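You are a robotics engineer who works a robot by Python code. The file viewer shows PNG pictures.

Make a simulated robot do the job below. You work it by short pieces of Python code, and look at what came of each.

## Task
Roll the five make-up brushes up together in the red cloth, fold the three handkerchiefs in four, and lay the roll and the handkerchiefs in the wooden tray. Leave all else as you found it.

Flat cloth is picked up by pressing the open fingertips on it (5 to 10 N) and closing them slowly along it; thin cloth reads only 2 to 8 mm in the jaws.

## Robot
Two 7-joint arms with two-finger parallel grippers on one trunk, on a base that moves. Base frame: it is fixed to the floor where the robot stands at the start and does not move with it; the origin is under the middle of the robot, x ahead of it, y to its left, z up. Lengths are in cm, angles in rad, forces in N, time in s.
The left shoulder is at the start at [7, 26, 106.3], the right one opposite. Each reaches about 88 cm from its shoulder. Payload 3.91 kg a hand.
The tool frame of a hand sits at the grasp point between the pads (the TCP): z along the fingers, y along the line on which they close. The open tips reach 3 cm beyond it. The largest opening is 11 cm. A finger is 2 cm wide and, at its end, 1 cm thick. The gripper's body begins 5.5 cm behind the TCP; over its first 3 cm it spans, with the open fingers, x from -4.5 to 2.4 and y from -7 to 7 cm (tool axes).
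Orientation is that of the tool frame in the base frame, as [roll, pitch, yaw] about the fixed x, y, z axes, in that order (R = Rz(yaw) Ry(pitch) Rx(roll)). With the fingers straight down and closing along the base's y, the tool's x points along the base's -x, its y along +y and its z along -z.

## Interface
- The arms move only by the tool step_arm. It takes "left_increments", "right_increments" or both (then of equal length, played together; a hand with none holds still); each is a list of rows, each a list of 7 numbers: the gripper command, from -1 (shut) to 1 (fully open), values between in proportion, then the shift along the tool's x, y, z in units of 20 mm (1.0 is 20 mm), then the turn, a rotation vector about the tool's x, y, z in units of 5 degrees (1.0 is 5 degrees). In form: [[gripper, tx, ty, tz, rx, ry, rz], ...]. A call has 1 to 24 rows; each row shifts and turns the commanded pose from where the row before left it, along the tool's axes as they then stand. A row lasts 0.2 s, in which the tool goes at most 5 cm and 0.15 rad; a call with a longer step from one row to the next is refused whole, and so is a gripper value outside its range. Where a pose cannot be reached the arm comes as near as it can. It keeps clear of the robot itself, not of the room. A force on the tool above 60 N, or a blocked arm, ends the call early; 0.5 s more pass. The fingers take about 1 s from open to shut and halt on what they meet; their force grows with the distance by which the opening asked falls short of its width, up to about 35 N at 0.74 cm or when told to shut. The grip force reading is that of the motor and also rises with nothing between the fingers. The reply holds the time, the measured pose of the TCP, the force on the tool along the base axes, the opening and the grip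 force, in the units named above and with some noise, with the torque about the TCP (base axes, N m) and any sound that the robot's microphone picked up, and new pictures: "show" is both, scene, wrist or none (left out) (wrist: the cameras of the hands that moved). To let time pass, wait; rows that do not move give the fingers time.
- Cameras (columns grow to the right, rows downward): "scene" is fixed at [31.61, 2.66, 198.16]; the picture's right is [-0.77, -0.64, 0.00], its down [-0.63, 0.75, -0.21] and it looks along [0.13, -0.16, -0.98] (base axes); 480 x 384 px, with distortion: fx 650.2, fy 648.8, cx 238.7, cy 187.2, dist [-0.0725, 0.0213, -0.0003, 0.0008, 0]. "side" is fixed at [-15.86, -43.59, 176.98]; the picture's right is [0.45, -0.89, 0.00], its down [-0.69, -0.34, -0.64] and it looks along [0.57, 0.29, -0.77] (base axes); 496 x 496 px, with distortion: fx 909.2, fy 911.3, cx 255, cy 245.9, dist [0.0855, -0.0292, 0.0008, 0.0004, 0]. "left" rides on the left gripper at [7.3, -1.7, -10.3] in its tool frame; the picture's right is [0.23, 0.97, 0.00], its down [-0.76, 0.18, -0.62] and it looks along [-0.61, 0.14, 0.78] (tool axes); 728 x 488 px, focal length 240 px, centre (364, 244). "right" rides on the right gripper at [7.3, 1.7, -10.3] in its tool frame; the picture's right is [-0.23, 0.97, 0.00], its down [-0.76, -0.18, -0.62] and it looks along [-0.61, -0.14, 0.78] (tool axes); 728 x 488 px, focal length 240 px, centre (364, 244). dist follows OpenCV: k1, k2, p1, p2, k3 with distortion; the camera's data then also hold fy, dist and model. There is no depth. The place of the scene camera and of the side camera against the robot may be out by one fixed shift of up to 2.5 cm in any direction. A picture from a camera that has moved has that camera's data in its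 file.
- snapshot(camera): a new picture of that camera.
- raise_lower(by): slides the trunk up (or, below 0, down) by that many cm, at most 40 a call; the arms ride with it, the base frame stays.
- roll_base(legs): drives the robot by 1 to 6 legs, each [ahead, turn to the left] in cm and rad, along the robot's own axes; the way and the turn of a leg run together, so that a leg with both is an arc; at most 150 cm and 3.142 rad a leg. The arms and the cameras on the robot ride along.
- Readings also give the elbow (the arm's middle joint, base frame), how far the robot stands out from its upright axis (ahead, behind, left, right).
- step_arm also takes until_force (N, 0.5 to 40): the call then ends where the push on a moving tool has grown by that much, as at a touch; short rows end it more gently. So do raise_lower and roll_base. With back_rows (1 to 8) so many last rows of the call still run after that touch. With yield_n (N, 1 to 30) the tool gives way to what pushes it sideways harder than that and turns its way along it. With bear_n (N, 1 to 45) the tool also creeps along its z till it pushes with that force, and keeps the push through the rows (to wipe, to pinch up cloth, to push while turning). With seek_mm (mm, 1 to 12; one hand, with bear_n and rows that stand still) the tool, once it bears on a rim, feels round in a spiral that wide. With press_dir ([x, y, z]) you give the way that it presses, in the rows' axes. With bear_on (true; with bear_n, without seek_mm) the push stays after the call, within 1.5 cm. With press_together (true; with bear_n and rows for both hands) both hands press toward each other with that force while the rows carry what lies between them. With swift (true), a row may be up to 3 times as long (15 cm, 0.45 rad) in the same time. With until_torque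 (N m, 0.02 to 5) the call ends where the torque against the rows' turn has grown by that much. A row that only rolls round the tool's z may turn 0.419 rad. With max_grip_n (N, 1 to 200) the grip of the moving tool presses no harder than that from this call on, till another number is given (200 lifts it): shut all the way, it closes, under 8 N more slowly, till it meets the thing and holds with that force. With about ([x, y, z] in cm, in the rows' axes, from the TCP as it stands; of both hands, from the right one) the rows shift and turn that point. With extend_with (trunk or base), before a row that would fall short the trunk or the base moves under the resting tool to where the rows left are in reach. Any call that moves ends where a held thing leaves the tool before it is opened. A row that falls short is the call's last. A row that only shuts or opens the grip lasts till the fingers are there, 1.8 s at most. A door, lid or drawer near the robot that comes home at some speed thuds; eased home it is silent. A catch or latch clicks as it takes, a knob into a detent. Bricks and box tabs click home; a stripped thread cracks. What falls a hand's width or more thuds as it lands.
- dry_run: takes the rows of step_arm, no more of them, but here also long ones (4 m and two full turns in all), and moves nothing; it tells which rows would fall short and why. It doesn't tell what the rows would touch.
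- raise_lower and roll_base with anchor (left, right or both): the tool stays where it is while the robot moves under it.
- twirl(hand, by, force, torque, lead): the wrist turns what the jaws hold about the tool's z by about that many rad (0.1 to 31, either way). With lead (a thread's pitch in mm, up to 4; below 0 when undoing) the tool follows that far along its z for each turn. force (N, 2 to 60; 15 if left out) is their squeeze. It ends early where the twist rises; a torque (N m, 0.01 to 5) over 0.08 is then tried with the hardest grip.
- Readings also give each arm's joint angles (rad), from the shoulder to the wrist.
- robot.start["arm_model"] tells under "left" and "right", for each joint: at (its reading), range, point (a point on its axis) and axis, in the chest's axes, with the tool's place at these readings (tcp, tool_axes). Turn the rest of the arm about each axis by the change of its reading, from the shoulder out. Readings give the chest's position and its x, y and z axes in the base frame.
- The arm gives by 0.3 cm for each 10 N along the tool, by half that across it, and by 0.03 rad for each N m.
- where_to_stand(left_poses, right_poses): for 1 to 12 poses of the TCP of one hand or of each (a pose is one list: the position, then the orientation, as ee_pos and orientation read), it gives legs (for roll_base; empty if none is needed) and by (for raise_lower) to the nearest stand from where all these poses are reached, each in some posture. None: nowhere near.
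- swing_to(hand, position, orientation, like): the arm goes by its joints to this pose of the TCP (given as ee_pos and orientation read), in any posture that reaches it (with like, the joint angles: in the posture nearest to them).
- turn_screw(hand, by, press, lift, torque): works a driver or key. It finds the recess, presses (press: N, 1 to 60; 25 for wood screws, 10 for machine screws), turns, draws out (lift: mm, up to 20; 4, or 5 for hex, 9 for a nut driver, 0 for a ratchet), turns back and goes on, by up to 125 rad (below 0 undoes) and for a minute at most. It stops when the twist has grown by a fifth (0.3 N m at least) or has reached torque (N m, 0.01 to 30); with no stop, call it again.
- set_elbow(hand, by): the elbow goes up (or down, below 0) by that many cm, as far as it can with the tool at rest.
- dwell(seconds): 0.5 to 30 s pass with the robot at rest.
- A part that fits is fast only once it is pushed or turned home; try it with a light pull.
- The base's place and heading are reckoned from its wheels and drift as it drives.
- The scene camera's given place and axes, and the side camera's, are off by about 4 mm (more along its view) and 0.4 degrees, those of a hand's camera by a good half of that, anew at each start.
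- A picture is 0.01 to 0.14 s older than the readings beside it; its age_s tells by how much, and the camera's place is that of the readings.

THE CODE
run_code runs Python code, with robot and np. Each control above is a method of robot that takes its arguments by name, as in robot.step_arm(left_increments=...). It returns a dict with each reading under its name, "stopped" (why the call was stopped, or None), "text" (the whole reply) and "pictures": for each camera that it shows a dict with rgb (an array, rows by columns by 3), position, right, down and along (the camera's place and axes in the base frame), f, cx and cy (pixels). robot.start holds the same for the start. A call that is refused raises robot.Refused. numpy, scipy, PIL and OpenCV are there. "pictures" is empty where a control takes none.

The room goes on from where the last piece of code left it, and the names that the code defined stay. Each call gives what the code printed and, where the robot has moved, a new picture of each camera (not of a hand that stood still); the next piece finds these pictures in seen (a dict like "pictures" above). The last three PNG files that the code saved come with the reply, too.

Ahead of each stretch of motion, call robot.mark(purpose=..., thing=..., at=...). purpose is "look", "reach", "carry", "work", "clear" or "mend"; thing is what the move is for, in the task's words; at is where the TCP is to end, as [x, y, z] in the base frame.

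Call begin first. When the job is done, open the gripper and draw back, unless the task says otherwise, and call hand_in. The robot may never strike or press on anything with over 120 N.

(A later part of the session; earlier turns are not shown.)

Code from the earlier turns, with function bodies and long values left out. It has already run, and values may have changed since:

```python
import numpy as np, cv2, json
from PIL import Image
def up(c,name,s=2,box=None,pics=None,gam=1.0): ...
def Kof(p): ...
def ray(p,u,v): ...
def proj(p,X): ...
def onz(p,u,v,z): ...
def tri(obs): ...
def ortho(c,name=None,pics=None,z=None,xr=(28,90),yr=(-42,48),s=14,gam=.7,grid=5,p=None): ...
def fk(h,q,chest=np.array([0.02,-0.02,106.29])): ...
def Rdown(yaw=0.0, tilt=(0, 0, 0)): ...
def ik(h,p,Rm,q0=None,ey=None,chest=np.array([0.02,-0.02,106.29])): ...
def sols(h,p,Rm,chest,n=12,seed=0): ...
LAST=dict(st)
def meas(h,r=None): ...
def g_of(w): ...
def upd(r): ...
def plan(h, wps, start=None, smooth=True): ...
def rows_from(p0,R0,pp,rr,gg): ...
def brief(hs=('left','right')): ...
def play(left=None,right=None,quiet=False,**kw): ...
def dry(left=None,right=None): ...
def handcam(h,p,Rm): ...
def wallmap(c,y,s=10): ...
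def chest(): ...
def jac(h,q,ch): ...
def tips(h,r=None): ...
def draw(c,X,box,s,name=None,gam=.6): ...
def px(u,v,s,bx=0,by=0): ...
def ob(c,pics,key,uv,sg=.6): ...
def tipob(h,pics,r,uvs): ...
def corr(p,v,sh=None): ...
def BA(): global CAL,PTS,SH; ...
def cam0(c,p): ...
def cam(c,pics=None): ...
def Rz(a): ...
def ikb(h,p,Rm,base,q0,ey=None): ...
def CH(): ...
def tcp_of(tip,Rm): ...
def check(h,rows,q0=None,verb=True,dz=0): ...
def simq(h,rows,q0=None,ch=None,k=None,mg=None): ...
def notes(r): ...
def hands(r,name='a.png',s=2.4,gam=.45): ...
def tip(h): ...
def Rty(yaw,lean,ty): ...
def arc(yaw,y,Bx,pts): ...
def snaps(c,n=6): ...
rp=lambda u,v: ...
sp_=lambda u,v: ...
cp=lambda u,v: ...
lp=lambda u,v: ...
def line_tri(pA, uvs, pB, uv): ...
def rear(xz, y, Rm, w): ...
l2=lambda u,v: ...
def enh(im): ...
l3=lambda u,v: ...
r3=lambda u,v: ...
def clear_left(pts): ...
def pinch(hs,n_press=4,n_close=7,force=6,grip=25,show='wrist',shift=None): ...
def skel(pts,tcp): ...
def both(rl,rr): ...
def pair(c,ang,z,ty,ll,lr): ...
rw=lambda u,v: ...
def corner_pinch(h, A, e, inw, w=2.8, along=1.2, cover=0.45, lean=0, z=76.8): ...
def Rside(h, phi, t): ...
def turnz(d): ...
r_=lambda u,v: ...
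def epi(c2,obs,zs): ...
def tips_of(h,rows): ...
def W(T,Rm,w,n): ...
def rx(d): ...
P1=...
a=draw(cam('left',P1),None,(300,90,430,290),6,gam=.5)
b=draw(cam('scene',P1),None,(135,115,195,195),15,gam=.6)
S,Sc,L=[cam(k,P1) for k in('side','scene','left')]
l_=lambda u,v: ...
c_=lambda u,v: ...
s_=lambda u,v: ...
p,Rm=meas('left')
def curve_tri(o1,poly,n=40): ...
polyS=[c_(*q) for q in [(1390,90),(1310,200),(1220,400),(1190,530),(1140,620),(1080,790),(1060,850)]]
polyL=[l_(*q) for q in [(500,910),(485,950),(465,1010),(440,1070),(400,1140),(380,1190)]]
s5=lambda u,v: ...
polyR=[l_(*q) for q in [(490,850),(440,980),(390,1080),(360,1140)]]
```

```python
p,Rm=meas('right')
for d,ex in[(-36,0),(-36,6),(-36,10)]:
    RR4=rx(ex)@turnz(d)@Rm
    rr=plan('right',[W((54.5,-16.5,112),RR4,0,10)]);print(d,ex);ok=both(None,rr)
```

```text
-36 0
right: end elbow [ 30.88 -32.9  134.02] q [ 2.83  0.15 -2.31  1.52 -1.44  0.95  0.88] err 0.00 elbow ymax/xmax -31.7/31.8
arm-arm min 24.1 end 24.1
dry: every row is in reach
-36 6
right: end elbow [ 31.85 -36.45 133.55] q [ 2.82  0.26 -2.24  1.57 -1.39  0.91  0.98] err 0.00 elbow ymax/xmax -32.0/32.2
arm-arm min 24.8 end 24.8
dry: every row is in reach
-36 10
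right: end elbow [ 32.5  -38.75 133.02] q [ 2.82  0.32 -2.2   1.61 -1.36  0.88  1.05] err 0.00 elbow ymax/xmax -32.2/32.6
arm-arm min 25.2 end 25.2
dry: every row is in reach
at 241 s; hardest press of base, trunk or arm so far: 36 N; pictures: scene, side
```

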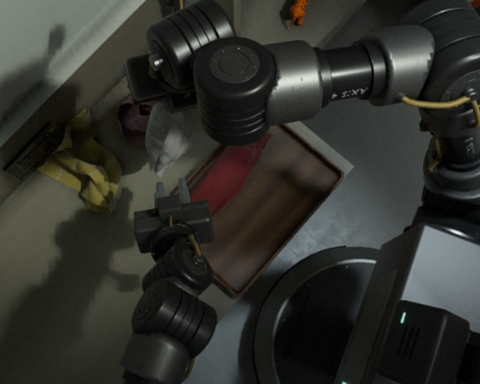

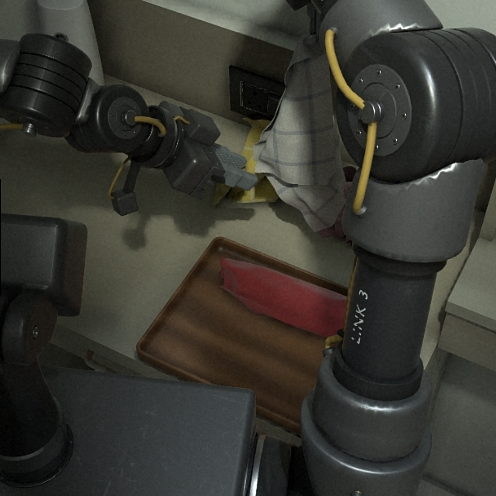

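```python
RR4=rx(2)@turnz(-36)@Rm
rr=plan('right',[W((55,-17,115),RR4,0,9)])
RL4=Rside('left',-38,56)
rl=plan('left',[W((53.6,-7.3,98),RL4,2.4,9)])
if both(rl,rr):
    robot.mark(purpose='reach',thing='second corner of the white handkerchief',at=[51.6,-5.8,99.7])
    r=play(rl,rr)
    robot.dwell(seconds=0.8)
    P1={c:snaps(c,8) for c in ('scene','side','left','right')}
    a=draw(cam('left',P1),None,(290,90,430,290),6,gam=.5)
    b=draw(cam('scene',P1),None,(135,100,205,180),15,gam=.6)
    Image.fromarray(np.hstack([a,b])).save('d.png')
    draw(cam('side',P1),None,(255,70,355,210),9,'e.png',gam=.6)
```

```text
left: end elbow [ 29.73  30.84 116.1 ] q [ 2.05  0.21 -1.55  1.98 -0.84 -0.27  2.44] err 0.00 elbow ymax/xmax 30.8/29.8 gaps wall/dryer [4.06 5.35]
right: end elbow [ 29.51 -31.83 134.49] q [ 2.86  0.11 -2.41  1.39 -1.46  1.04  0.74] err 0.00 elbow ymax/xmax -31.6/31.7
arm-arm min 25.9 end 25.9
dry: every row is in reach
left pos [51.66 -5.8  99.64] F [0.3 0.4 0. ] w 2.38 gf 0.1 elb [ 29.7  30.8 116.3] q [ 2.05  0.21 -1.56  1.98 -0.83 -0.28  2.44]
right pos [ 54.2  -16.81 117.94] F [ 0.2 -0.6 -0.2] w 0.2 gf 35.1 elb [ 28.4 -31.5 134.9] q [ 2.89  0.09 -2.48  1.42 -1.36  1.09  0.79]
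at 245 s; hardest press of base, trunk or arm so far: 36 N; pictures: scene, right, left, side, d.png, e.png
```

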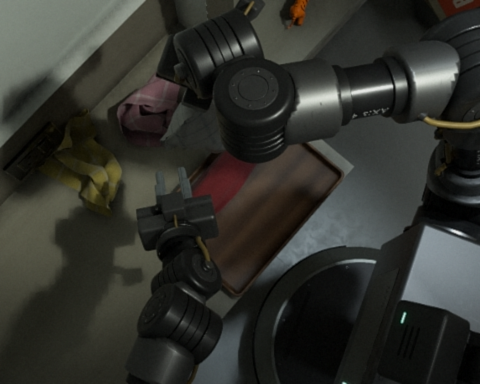

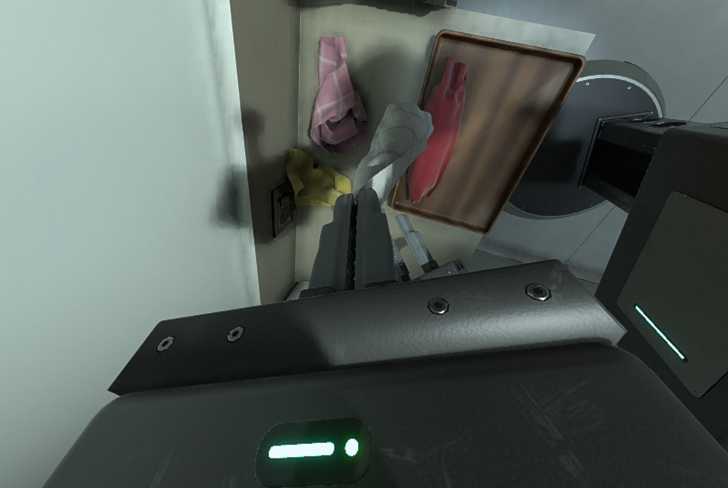

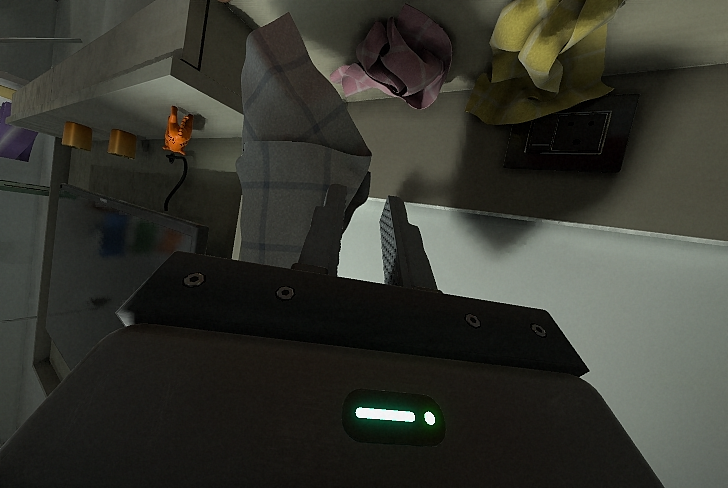

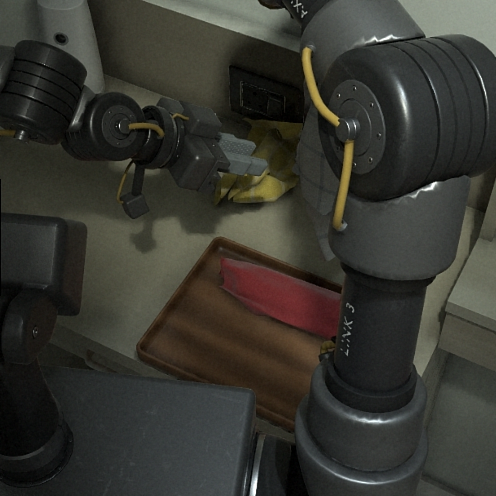

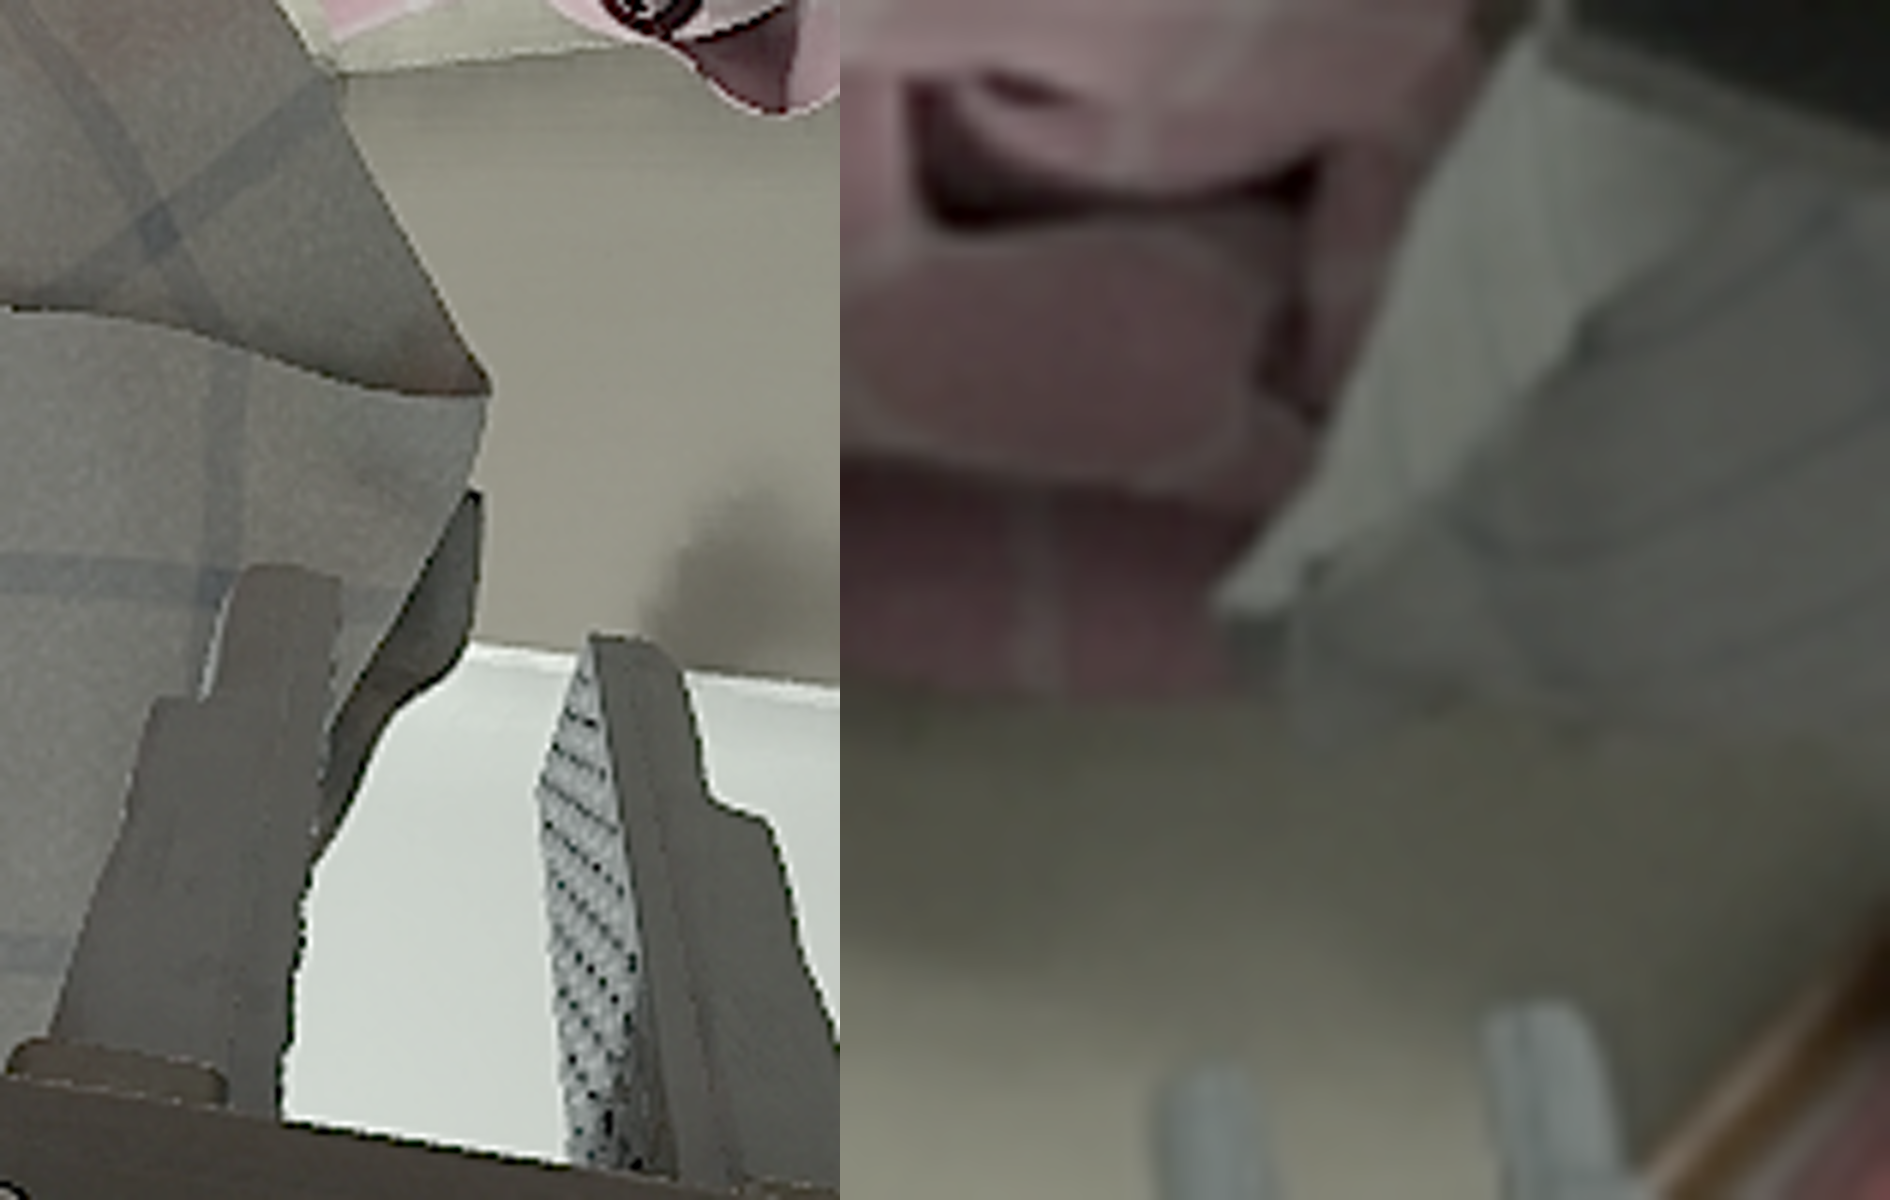

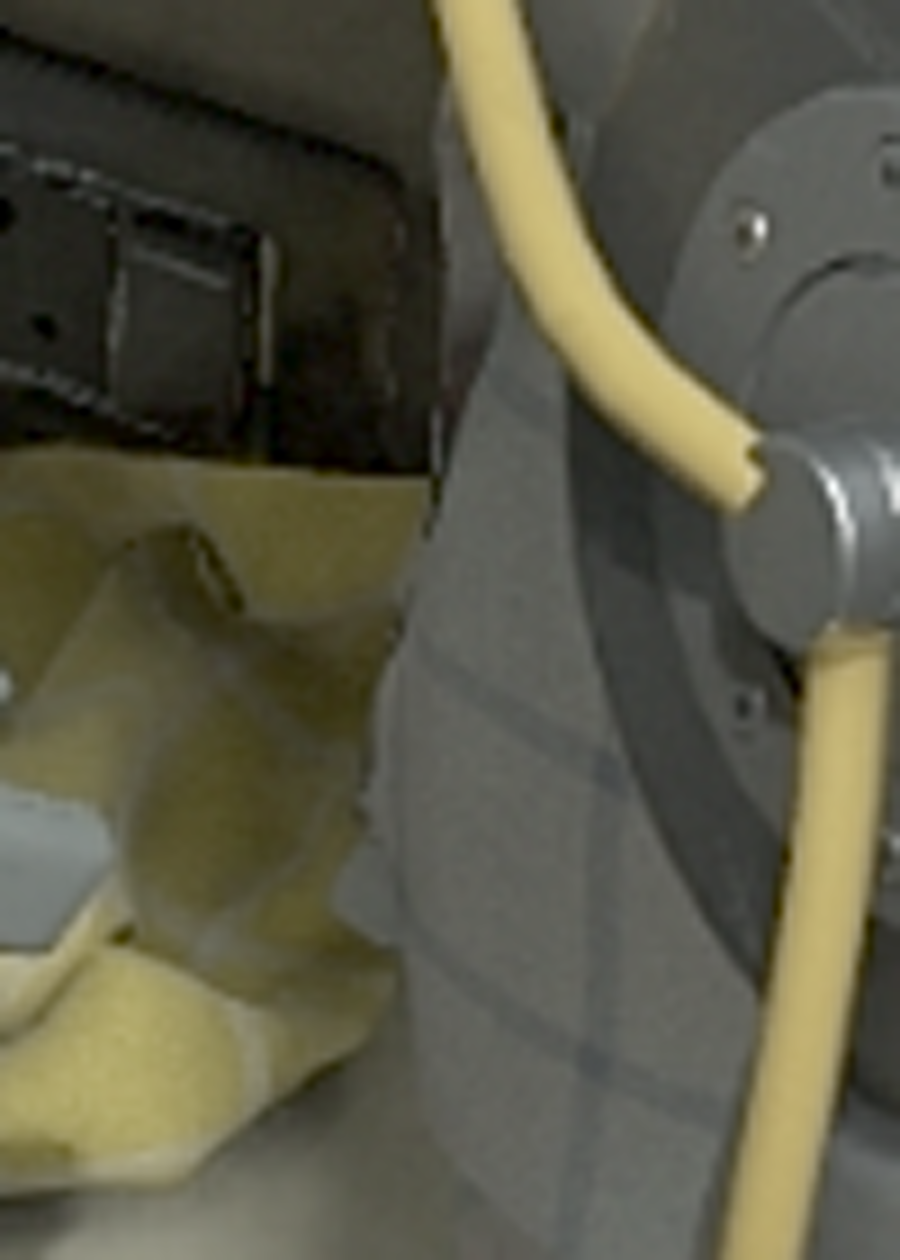

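```python
S,Sc,L=[cam(k,P1) for k in('side','scene','left')]
l_=lambda u,v:(L,*px(u,v,6,290,90)); c_=lambda u,v:(Sc,*px(u-840,v,15,135,100)); s_=lambda u,v:(S,*px(u,v,9,255,70))
p,Rm=meas('left');T0=tip('left');print(T0,tip('right'))
d=np.array([np.cos(np.radians(-38)),np.sin(np.radians(-38)),0]);n=np.array([-d[1],d[0],0])
def show(nm,X,e=None): print(nm,X,e,'depth %.2f lat %.2f'%((X-T0)@d,(X-T0)@n))
for nm,o in dict(K=[l_(470,650),c_(1215,605)],Ks=[l_(470,650),s_(360,805),c_(1215,605)],D=[l_(480,495),c_(1235,680)],Ds=[l_(480,495),s_(335,900)],lobetip=[l_(490,390),c_(1300,730)],lobetips=[l_(490,390),s_(335,900)],
   cross=[l_(215,585),s_(595,1060)],C=[(L,289.5,12.5),(S,330,260)]).items(): show(nm,*tri(o))
polyS=[c_(*q) for q in [(1215,605),(1300,575),(1440,510),(1520,400),(1580,330),(1700,200)]]
for o in [l_(450,672),l_(395,715),l_(355,790),l_(315,865),l_(290,1000)]: show('edge',*curve_tri(o,polyS))
polyR=[c_(*q) for q in [(1300,740),(1300,620),(1340,570),(1440,520)]]
for o in [l_(480,450),l_(465,500),l_(420,575),l_(375,650),l_(335,725)]: show('ridge',*curve_tri(o,polyR))
# earlier points carried over by the turn
Tp=np.array([57.99,-13.02,115.04])
for nm,X in dict(lobe=(55.69,-6.16,93.39),D=(56.5,-5.76,94.88),k=(56.17,-5.9,97.97),lk=(56.26,-6.51,96.22),e=(56.2,-7.1,100.5),r=(56.82,-7.87,100.57)).items(): show('old '+nm,(turnz(-36)@(np.array(X)-Tp)+tip('right')).round(2))
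```

```text
[53.62 -7.34 97.97] [ 54.99 -16.99 115.05]
K [ 59.13 -10.38  96.76] [0.05, 0.05] depth 6.22 lat 0.99
Ks [ 58.79 -10.44  96.27] [0.59, 0.91, 0.44] depth 5.99 lat 0.74
D [ 58.9  -10.34  94.59] [0.15, 0.15] depth 6.01 lat 0.88
Ds [ 57.89 -10.28  94.46] [0.46, 0.46] depth 5.18 lat 0.31
lobetip [ 58.44 -10.41  93.2 ] [0.02, 0.02] depth 5.69 lat 0.55
lobetips [ 58.33 -10.25  93.31] [0.08, 0.08] depth 5.51 lat 0.60
cross [ 56.72 -14.58  95.6 ] [1.35, 1.35] depth 6.90 lat -3.80
C [ 54.22 -17.93  83.42] [0.21, 0.21] depth 7.00 lat -7.98
edge [ 58.94 -10.47  97.15] 0.0 depth 6.12 lat 0.81
edge [ 58.4  -10.93  97.93] 0.0 depth 5.98 lat 0.11
edge [ 57.92 -11.04  99.11] 0.01 depth 5.67 lat -0.27
edge [ 57.47 -11.18 100.26] 0.0 depth 5.40 lat -0.66
edge [ 56.98 -10.83 102.14] 0.01 depth 4.80 lat -0.68
ridge [ 58.11 -10.2   94.15] 0.03 depth 5.30 lat 0.51
ridge [ 57.9  -10.12  94.91] 0.0 depth 5.09 lat 0.44
ridge [ 58.55 -11.05  95.86] 0.0 depth 6.17 lat 0.11
ridge [ 58.25 -11.38  97.05] 0.0 depth 6.14 lat -0.34
ridge [ 57.85 -11.56  98.24] 0.01 depth 5.93 lat -0.72
old lobe [ 57.16 -10.09  93.4 ] None depth 4.49 lat 0.01
old D [ 58.05 -10.25  94.89] None depth 5.29 lat 0.43
old k [ 57.7  -10.16  97.98] None depth 4.95 lat 0.29
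old lk [ 57.41 -10.71  96.23] None depth 5.06 lat -0.32
old e [ 57.02 -11.15 100.51] None depth 5.03 lat -0.91
old r [ 57.07 -12.14 100.58] None depth 5.68 lat -1.66
at 245 s; hardest press of base, trunk or arm so far: 36 N; pictures: none, as the robot has not moved
```

```python
RL5=Rside('left',-35,65)@turnz(19)
Pk=T0+6.2*d+0.47*n;Pk[2]=96.5
pK=Pk+RL5[:,1]*1.0-RL5[:,2]*1.9
pre=pK-RL5[:,2]*2.0
rl=plan('left',[(pre,RL5,2.0,7)])
if both(rl,None):
    robot.mark(purpose='reach',thing='second corner of the white handkerchief',at=[float(x) for x in pK])
    r=play(rl,None)
    P2={c:snaps(c,8) for c in ('scene','left')}
    L2=cam('left',P2);p,Rm=meas('left');w=LAST['left_opening'] if 'left_opening' in LAST else 2.0
    X=[pK+RL5@np.array([a,b,3]) for a in(-1,0,1) for b in(-1,-2)]
    a=draw(L2,np.array(X),(300,130,420,260),9,gam=.5)
    b=draw(cam('scene',P2),None,(145,115,205,180),18,gam=.6)
    Image.fromarray(np.hstack([a,b])).save('d.png')
```

```text
left: end elbow [ 32.01  28.99 113.42] q [ 1.97  0.15 -1.64  1.88 -0.65 -0.47  2.  ] err 0.00 elbow ymax/xmax 30.6/32.0 gaps wall/dryer [4.27 4.33]
arm-arm min 25.7 end 25.9
dry: every row is in reach
left pos [56.51 -8.04 98.45] F [ 0.2  0.2 -0.3] w 2.08 gf 0.1 elb [ 32.   29.  113.5] q [ 1.98  0.15 -1.64  1.88 -0.65 -0.46  2.  ]
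at 247 s; hardest press of base, trunk or arm so far: 36 N; pictures: scene, left, side
```

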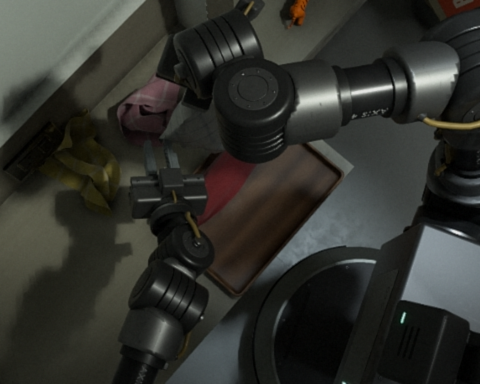

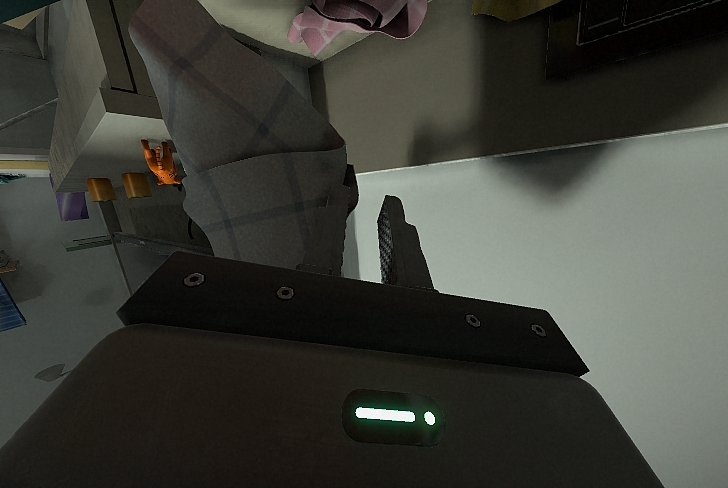

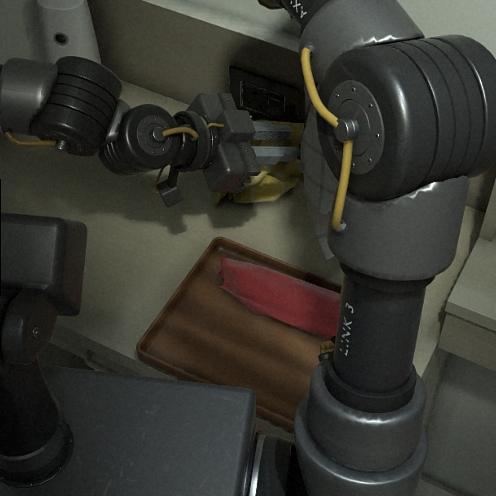

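```python
a=draw(L2,np.array(X),(300,130,420,260),9,gam=.4)
b=draw(cam('scene',P2),None,(135,115,200,180),18,gam=.5)
Image.fromarray(np.hstack([a,b])).save('f.png')
```

```text
at 247 s; hardest press of base, trunk or arm so far: 36 N; pictures: none, as the robot has not moved
```

View /tmp/f.png

```text
The path /tmp/f.png does not exist. Please provide a valid path.
```

```python
import os;print(os.getcwd(),a.shape,b.shape)
Image.fromarray(a).save('g1.png');Image.fromarray(b).save('g2.png')
```

```text
/workdir/runs/start0 (1170, 1080, 3) (1170, 1170, 3)
at 247 s; hardest press of base, trunk or arm so far: 36 N; pictures: g1.png, g2.png
```

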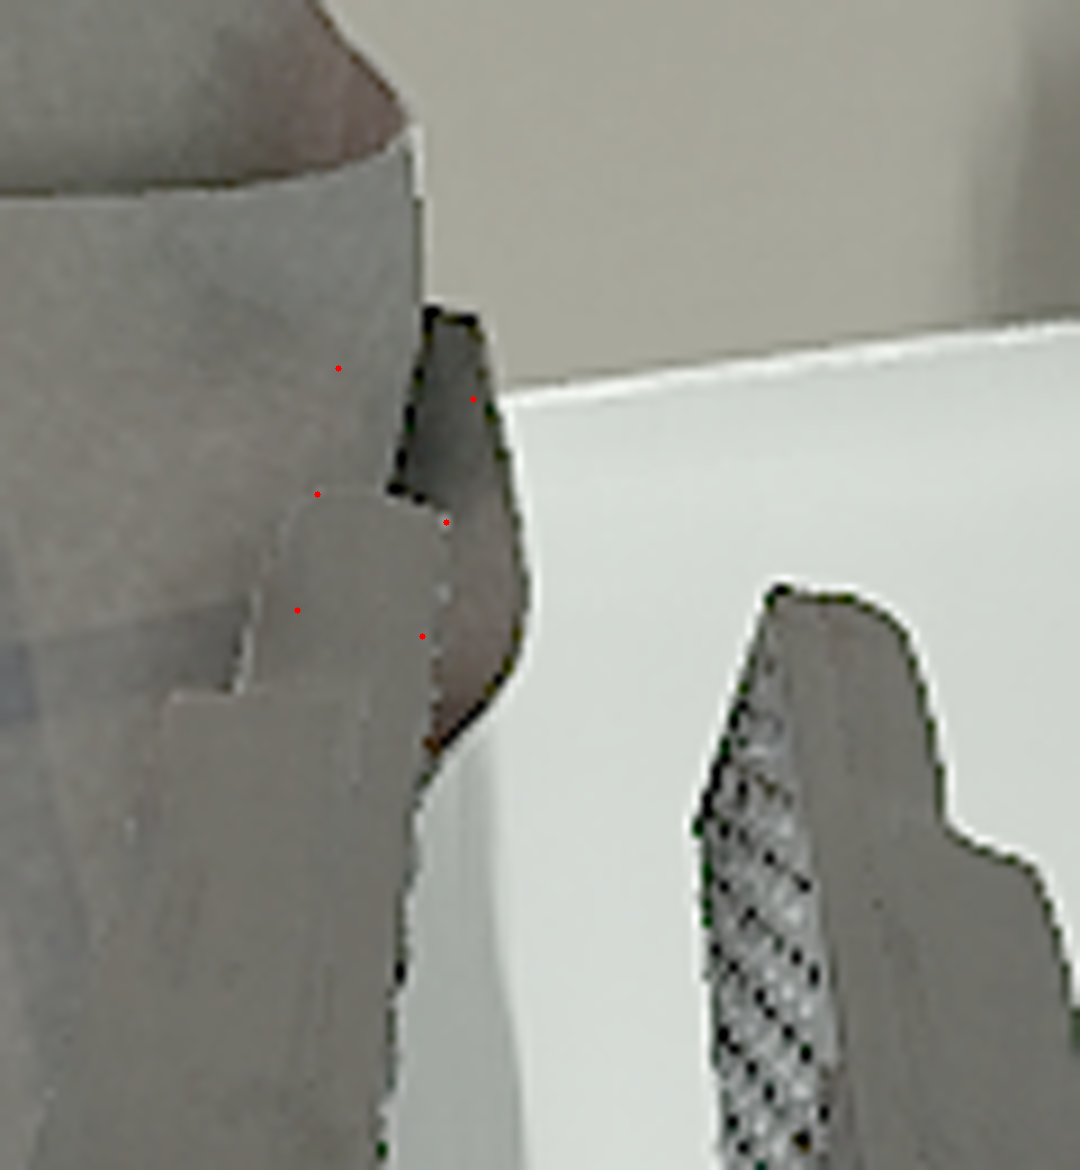

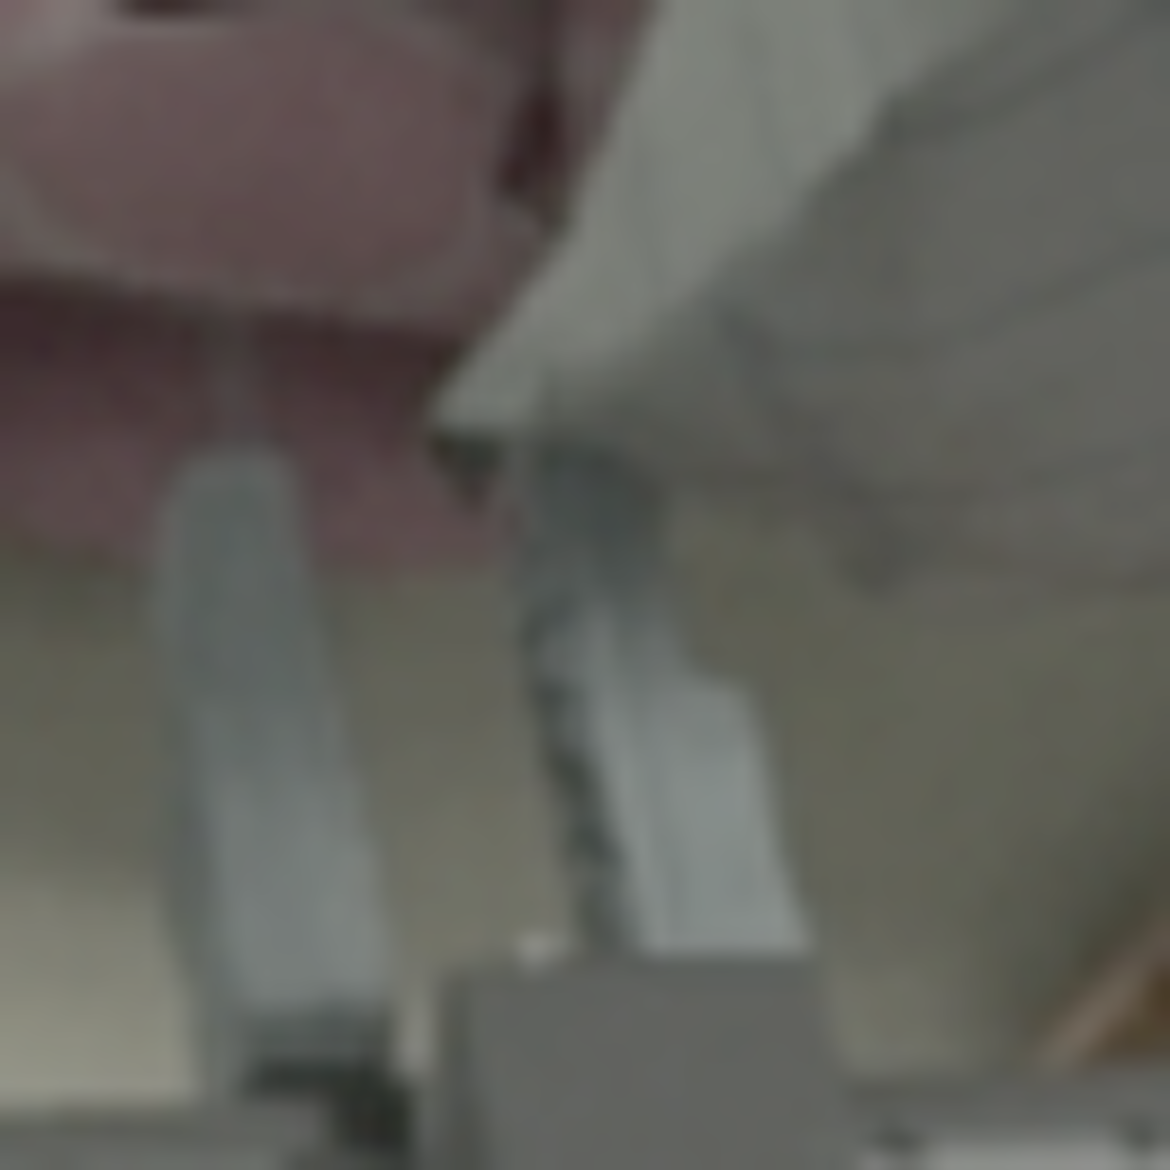

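```python
rl=plan('left',[(pK+RL5[:,1]*0.15+RL5[:,2]*0.2,RL5,2.0,6)])
r=play(rl,None)
P2={c:snaps(c,8) for c in ('scene','left')}
draw(cam('left',P2),None,(300,130,420,260),8,'g1.png',gam=.4)
draw(cam('scene',P2),None,(135,115,200,180),14,'g2.png',gam=.5)
```

```text
left pos [58.34 -9.11 97.51] F [ 0.4  0.2 -0.1] w 2.08 gf 0.0 elb [ 33.   27.7 112.3] q [ 1.94  0.11 -1.65  1.81 -0.62 -0.46  1.95]
at 249 s; hardest press of base, trunk or arm so far: 36 N; pictures: scene, left, side, g1.png, g2.png
```

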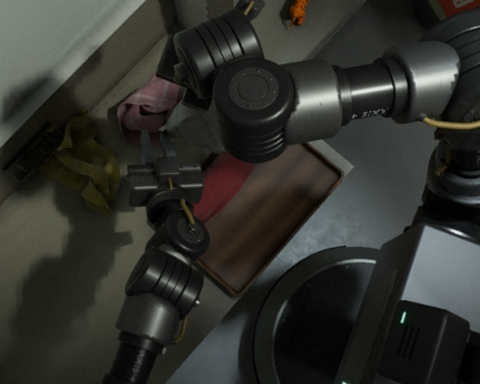

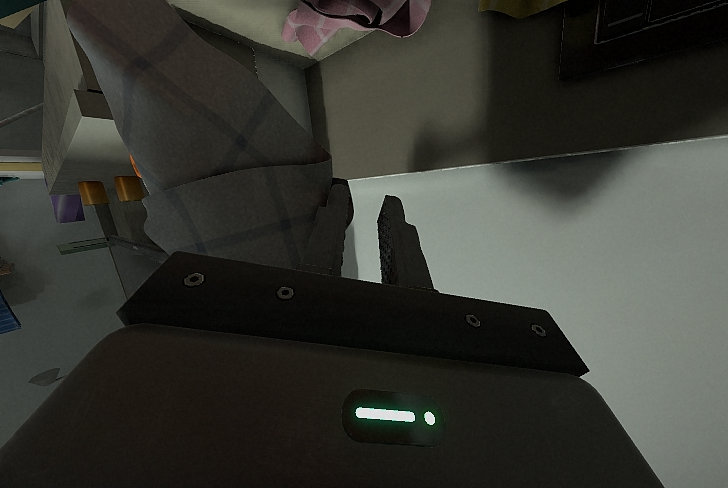

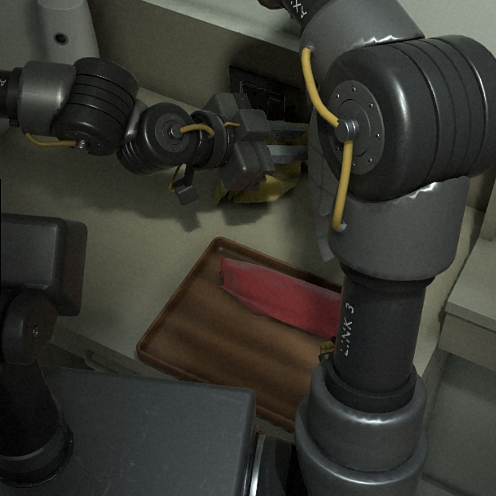

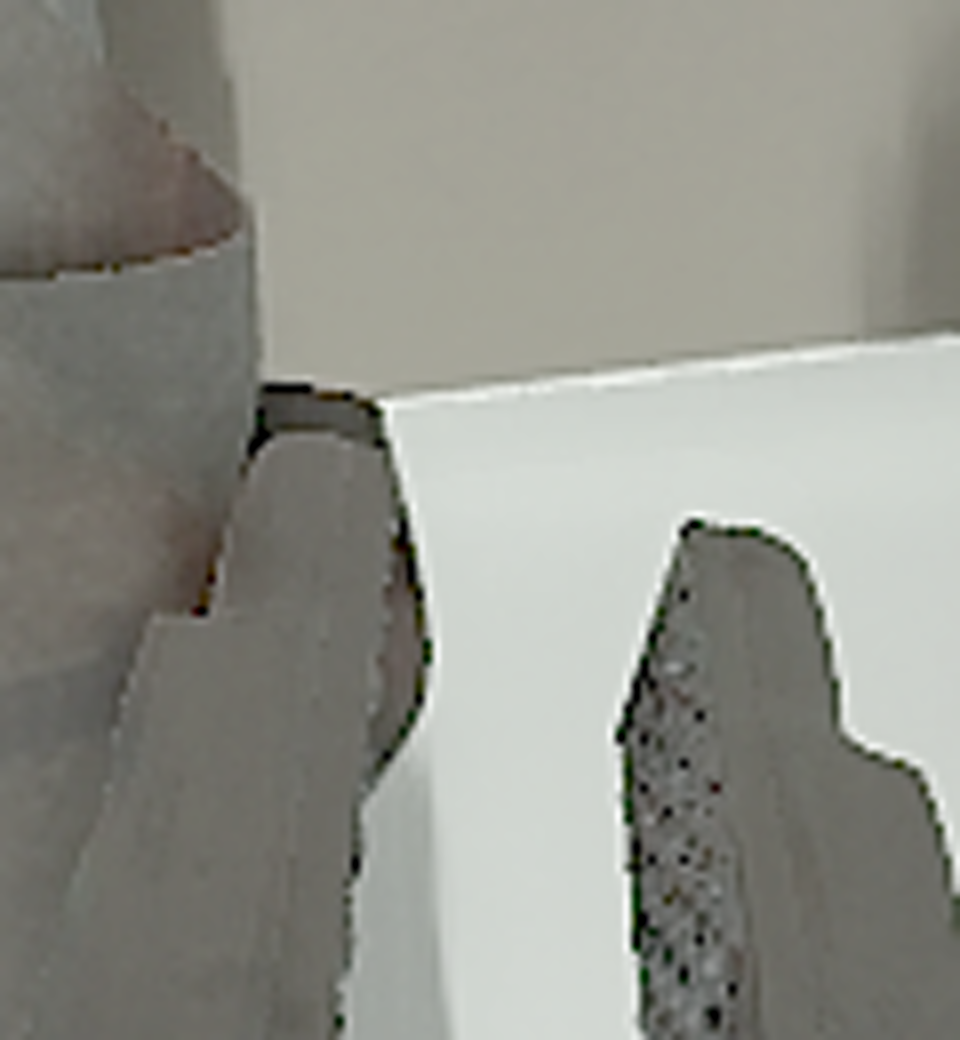

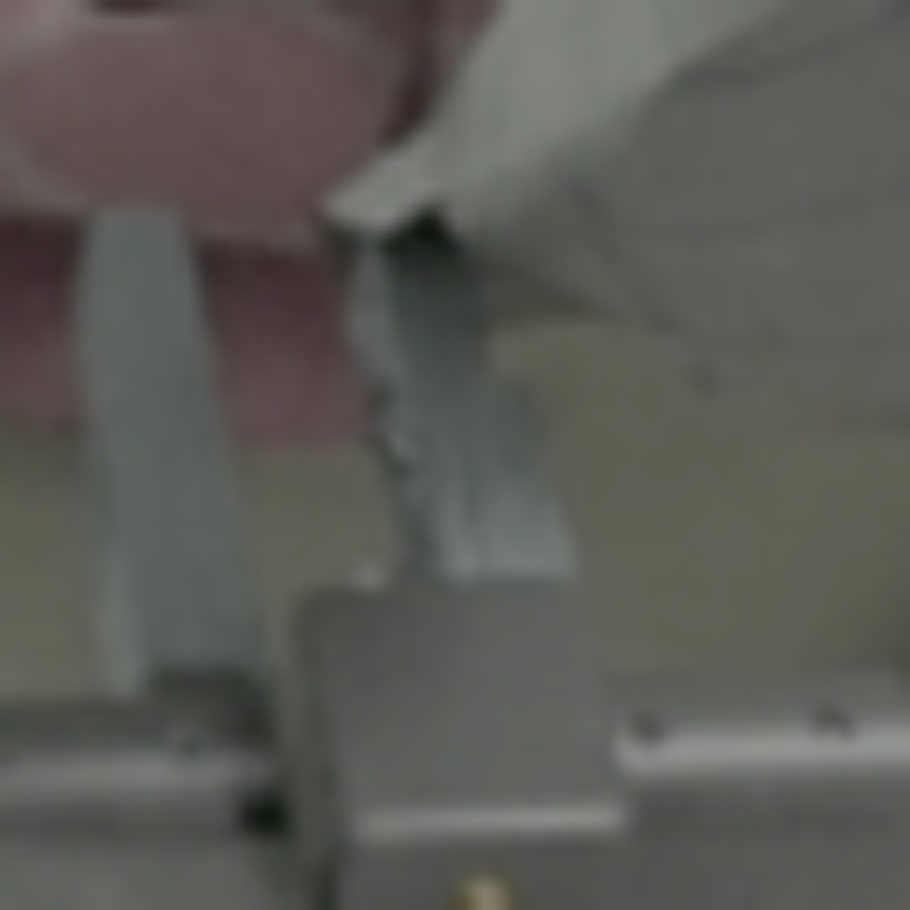

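```python
Sc,L=cam('scene',P2),cam('left',P2)
l_=lambda u,v:(L,*px(u,v,8,300,130)); c_=lambda u,v:(Sc,*px(u,v,14,135,115))
p,Rm=meas('left')
for nm,o in dict(K=[l_(431,665),c_(325,210)],D=[l_(380,403),c_(355,255)],tipout=[l_(690,522),c_(185,215)]).items():
    X,e=tri(o);print(nm,X,e,'tool',(Rm.T@(X-p)).round(2))
```

```text
K [ 60.5  -11.53  96.74] [0.01, 0.01] tool [-0.86 -0.49  3.18]
D [ 60.45 -11.68  94.66] [0.04, 0.04] tool [ 0.85 -1.23  4.11]
tipout [ 62.15 -10.33  95.8 ] [0.28, 0.28] tool [0.31 1.15 4.18]
at 249 s; hardest press of base, trunk or arm so far: 36 N; pictures: none, as the robot has not moved
```

```python
p,Rm=meas('left')
rl=plan('left',[(p+Rm@np.array([0,-0.4,0.1]),None,3.2,3),(p+Rm@np.array([0.1,-0.7,2.3]),None,3.2,5)],smooth=False)
r=play(rl,None)
P2={c:snaps(c,8) for c in ('scene','left')}
draw(cam('left',P2),None,(290,130,420,260),8,'g1.png',gam=.4)
draw(cam('scene',P2),None,(135,105,200,170),14,'g2.png',gam=.5)
```

```text
left pos [ 59.52 -10.71  96.23] F [ 0.2  0.6 -0.1] w 3.17 gf 0.0 elb [ 34.   26.1 111.1] q [ 1.91  0.06 -1.66  1.75 -0.61 -0.47  1.92]
at 251 s; hardest press of base, trunk or arm so far: 36 N; pictures: scene, left, side, g1.png, g2.png
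```

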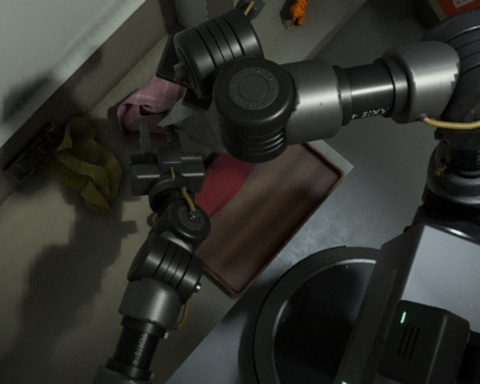

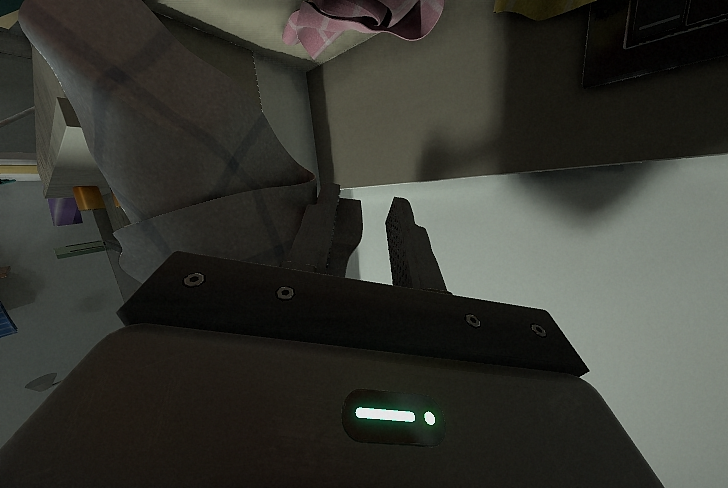

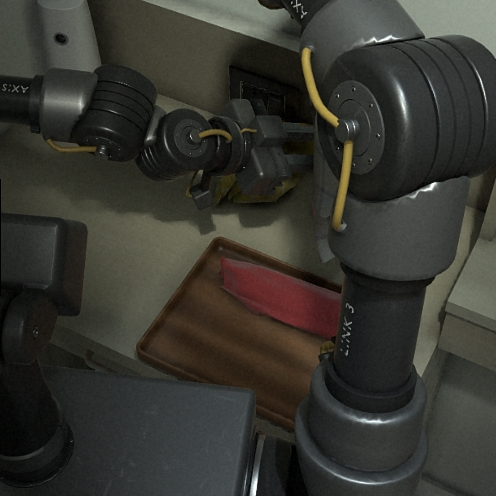

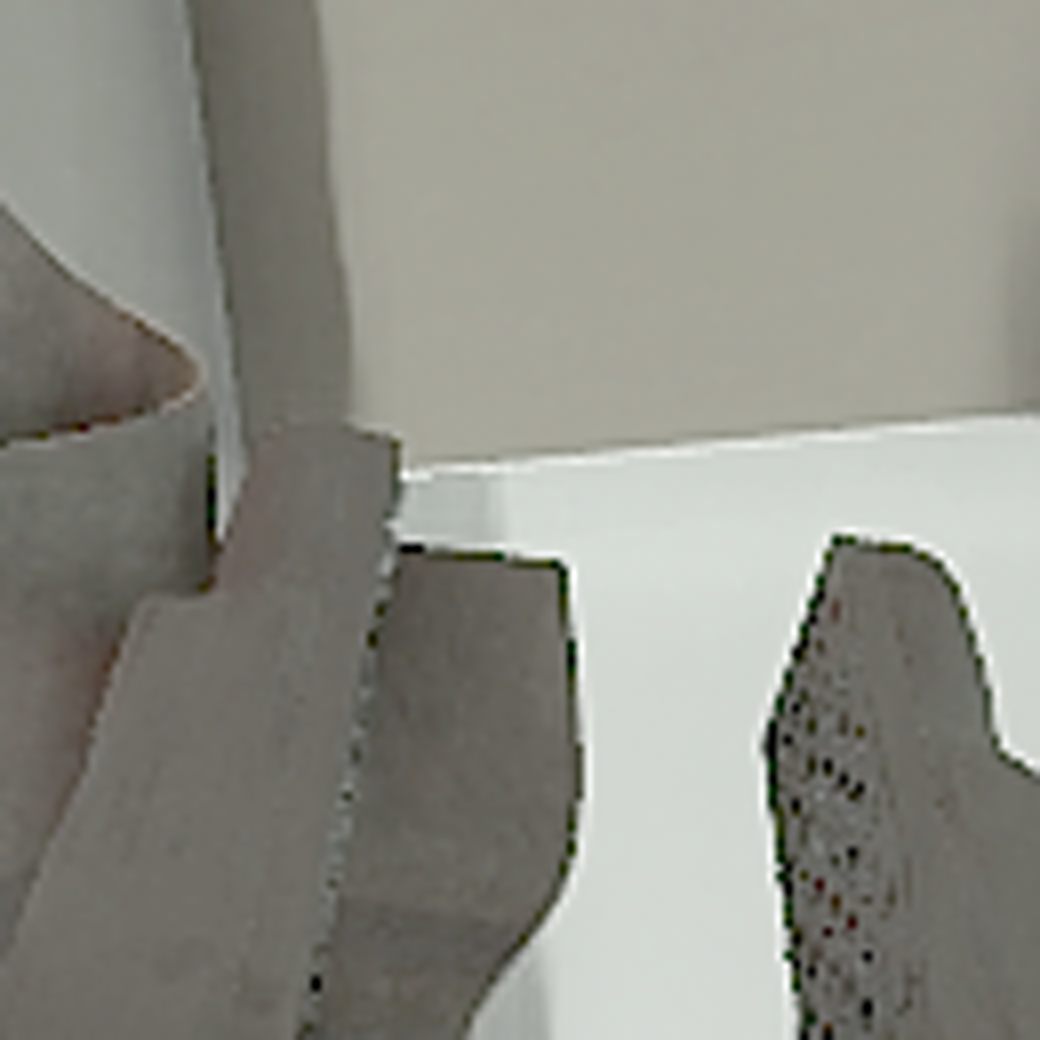

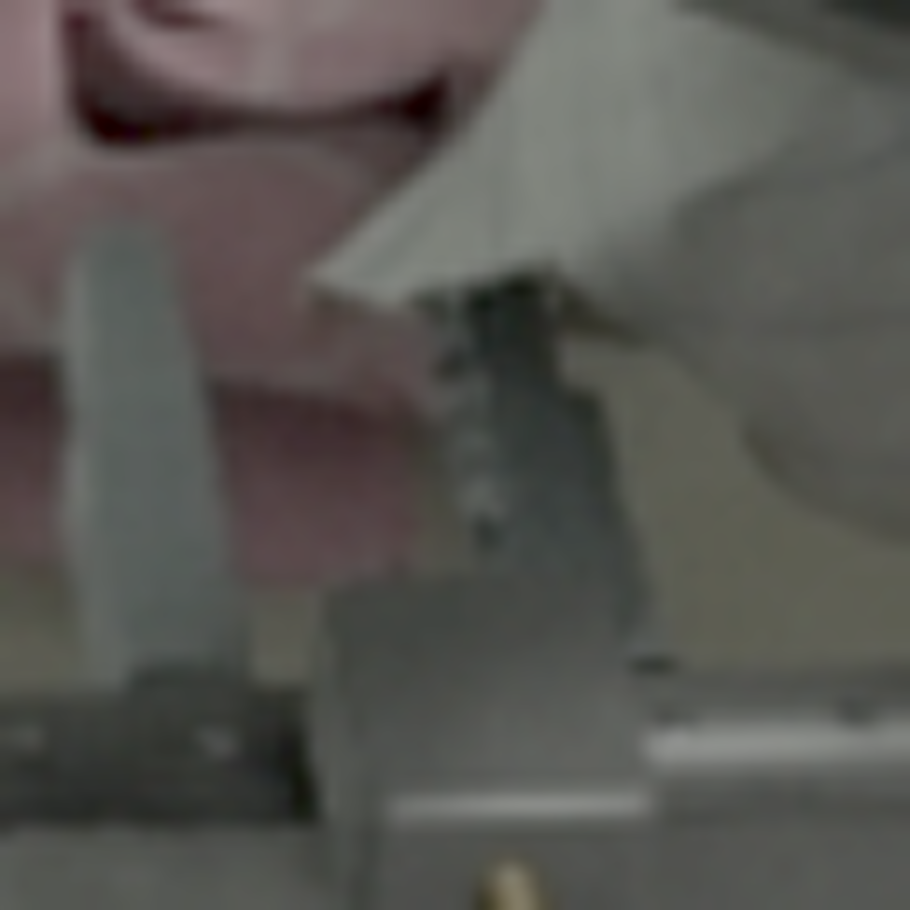

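```python
Sc,L=cam('scene',P2),cam('left',P2)
l_=lambda u,v:(L,*px(u,v,8,290,130)); c_=lambda u,v:(Sc,*px(u,v,14,135,105))
p,Rm=meas('left')
for nm,o in dict(K=[l_(582,790),c_(312,275)],D=[l_(562,565),c_(330,290)],e=[l_(505,970),c_(395,305)],tipout=[l_(838,540),c_(150,225)]).items():
    X,e=tri(o);print(nm,X,e,'tool',(Rm.T@(X-p)).round(2))
# where the rays of the corner and of the bottom hem cross planes of the hand
for u,v in[(562,565),(400,548),(582,790)]:
    o,r_=ray(*l_(u,v));o=Rm.T@(o-p);r_=Rm.T@r_
    print([(o+r_*(z-o[2])/r_[2]).round(2) for z in(1.5,2,2.5,3,3.5)])
```

```text
K [ 61.33 -12.18  96.38] [0.01, 0.01] tool [-1.12  0.21  2.04]
D [ 61.58 -12.42  94.66] [0.03, 0.03] tool [ 0.19 -0.3   3.08]
e [ 60.09 -12.26  97.51] [0.13, 0.13] tool [-1.95 -0.33  0.68]
tipout [ 63.83 -11.47  94.71] [0.2, 0.2] tool [0.3  1.86 4.23]
[array([ 1.04, -0.44,  1.5 ]), array([ 0.78, -0.38,  2.  ]), array([ 0.51, -0.33,  2.5 ]), array([ 0.25, -0.28,  3.  ]), array([-0.01, -0.22,  3.5 ])]
[array([ 0.92, -1.54,  1.5 ]), array([ 0.65, -1.53,  2.  ]), array([ 0.38, -1.52,  2.5 ]), array([ 0.11, -1.52,  3.  ]), array([-0.16, -1.51,  3.5 ])]
[array([-0.75,  0.12,  1.5 ]), array([-1.09,  0.2 ,  2.  ]), array([-1.43,  0.27,  2.5 ]), array([-1.78,  0.35,  3.  ]), array([-2.12,  0.43,  3.5 ])]
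at 251 s; hardest press of base, trunk or arm so far: 36 N; pictures: none, as the robot has not moved
```

```python
K=np.array([61.33,-12.18,96.38]);D=np.array([61.58,-12.42,94.66])
print([ (np.array(proj(Sc,np.array([p+Rm@np.array([a,b,3])]))[0])-[135,105]+.5)*14 for a,b in[(-.9,1.6),(-.9,2.5),(.9,1.6),(-.9,-1.6),(-.9,-2.5)]])
piv=p+Rm@np.array([0,-1.6,3])
for ang in(-30,-40,-48):
    Rn=turnz(ang)@Rm@turnz(-8);pn=piv-Rn@np.array([0,-1.6,3])+Rn@np.array([-0.1,0,0.4])
    print(ang,[(Rn.T@(X-pn)).round(2) for X in(K,D)])
    rl=plan('left',[(pn,Rn,3.2,8)]);both(rl,None)
```

```text
[array([181.16, 232.85]), array([104.81, 234.12]), array([165.2 , 340.95]), array([449.77, 228.46]), array([524.51, 227.26])]
-30 [array([-1.04, -0.27,  1.05]), array([ 0.38, -0.42,  2.08])]
left: end elbow [ 34.44  28.38 106.99] q [ 1.79  0.11 -1.65  1.46 -0.38  0.21  1.53] err 0.00 elbow ymax/xmax 28.6/34.4 gaps wall/dryer [6.27 4.36]
arm-arm min 26.3 end 28.4
dry: every row is in reach
-40 [array([-1.  , -0.44,  0.89]), array([ 0.44, -0.54,  1.89])]
left: end elbow [ 35.04  26.91 106.65] q [ 1.79  0.07 -1.67  1.3  -0.36  0.48  1.42] err 0.00 elbow ymax/xmax 28.6/35.0 gaps wall/dryer [6.35 4.42]
arm-arm min 26.4 end 29.0
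dry: every row is in reach
-48 [array([-0.97, -0.6 ,  0.78]), array([ 0.48, -0.66,  1.76])]
left: end elbow [ 35.68  24.88 106.55] q [ 1.79  0.01 -1.7   1.15 -0.35  0.7   1.34] err 0.00 elbow ymax/xmax 28.5/35.7 gaps wall/dryer [6.42 4.48]
arm-arm min 26.4 end 29.5
dry: every row is in reach
at 251 s; hardest press of base, trunk or arm so far: 36 N; pictures: scene, side
```

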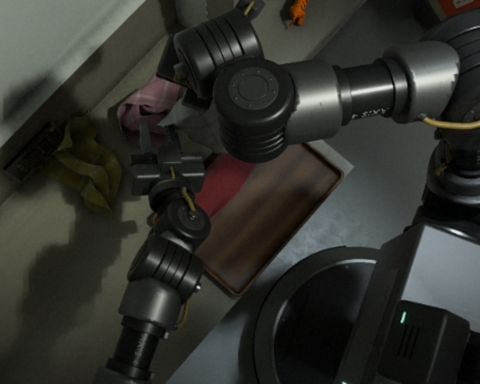

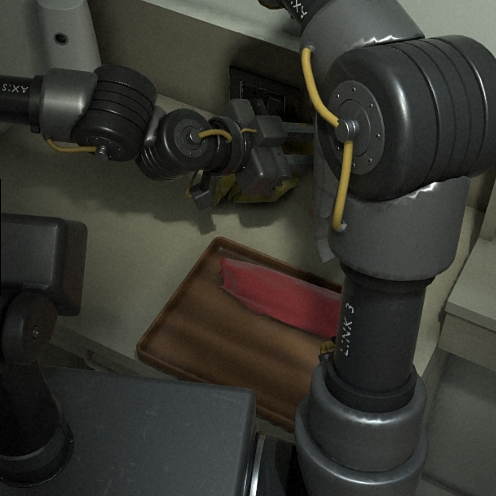

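```python
Rn=turnz(-38)@Rm@turnz(-8);pn=piv-Rn@np.array([0,-1.6,3])+Rn@np.array([-0.15,0,0.4])
rl=plan('left',[(pn,Rn,3.2,8)])
robot.mark(purpose='reach',thing='second corner of the white handkerchief',at=[float(x) for x in pn])
r=play(rl,None)
P2={c:snaps(c,8) for c in ('scene','left')}
draw(cam('left',P2),None,(290,130,420,260),8,'g1.png',gam=.4)
draw(cam('scene',P2),None,(125,105,190,170),14,'g2.png',gam=.5)
```

```text
left pos [ 61.53 -10.85  96.05] F [ 0.4  0.4 -0.2] w 3.17 gf 0.0 elb [ 34.9  27.4 106.5] q [ 1.78  0.08 -1.65  1.33 -0.37  0.42  1.43]
at 253 s; hardest press of base, trunk or arm so far: 36 N; pictures: scene, left, side, g1.png, g2.png
```

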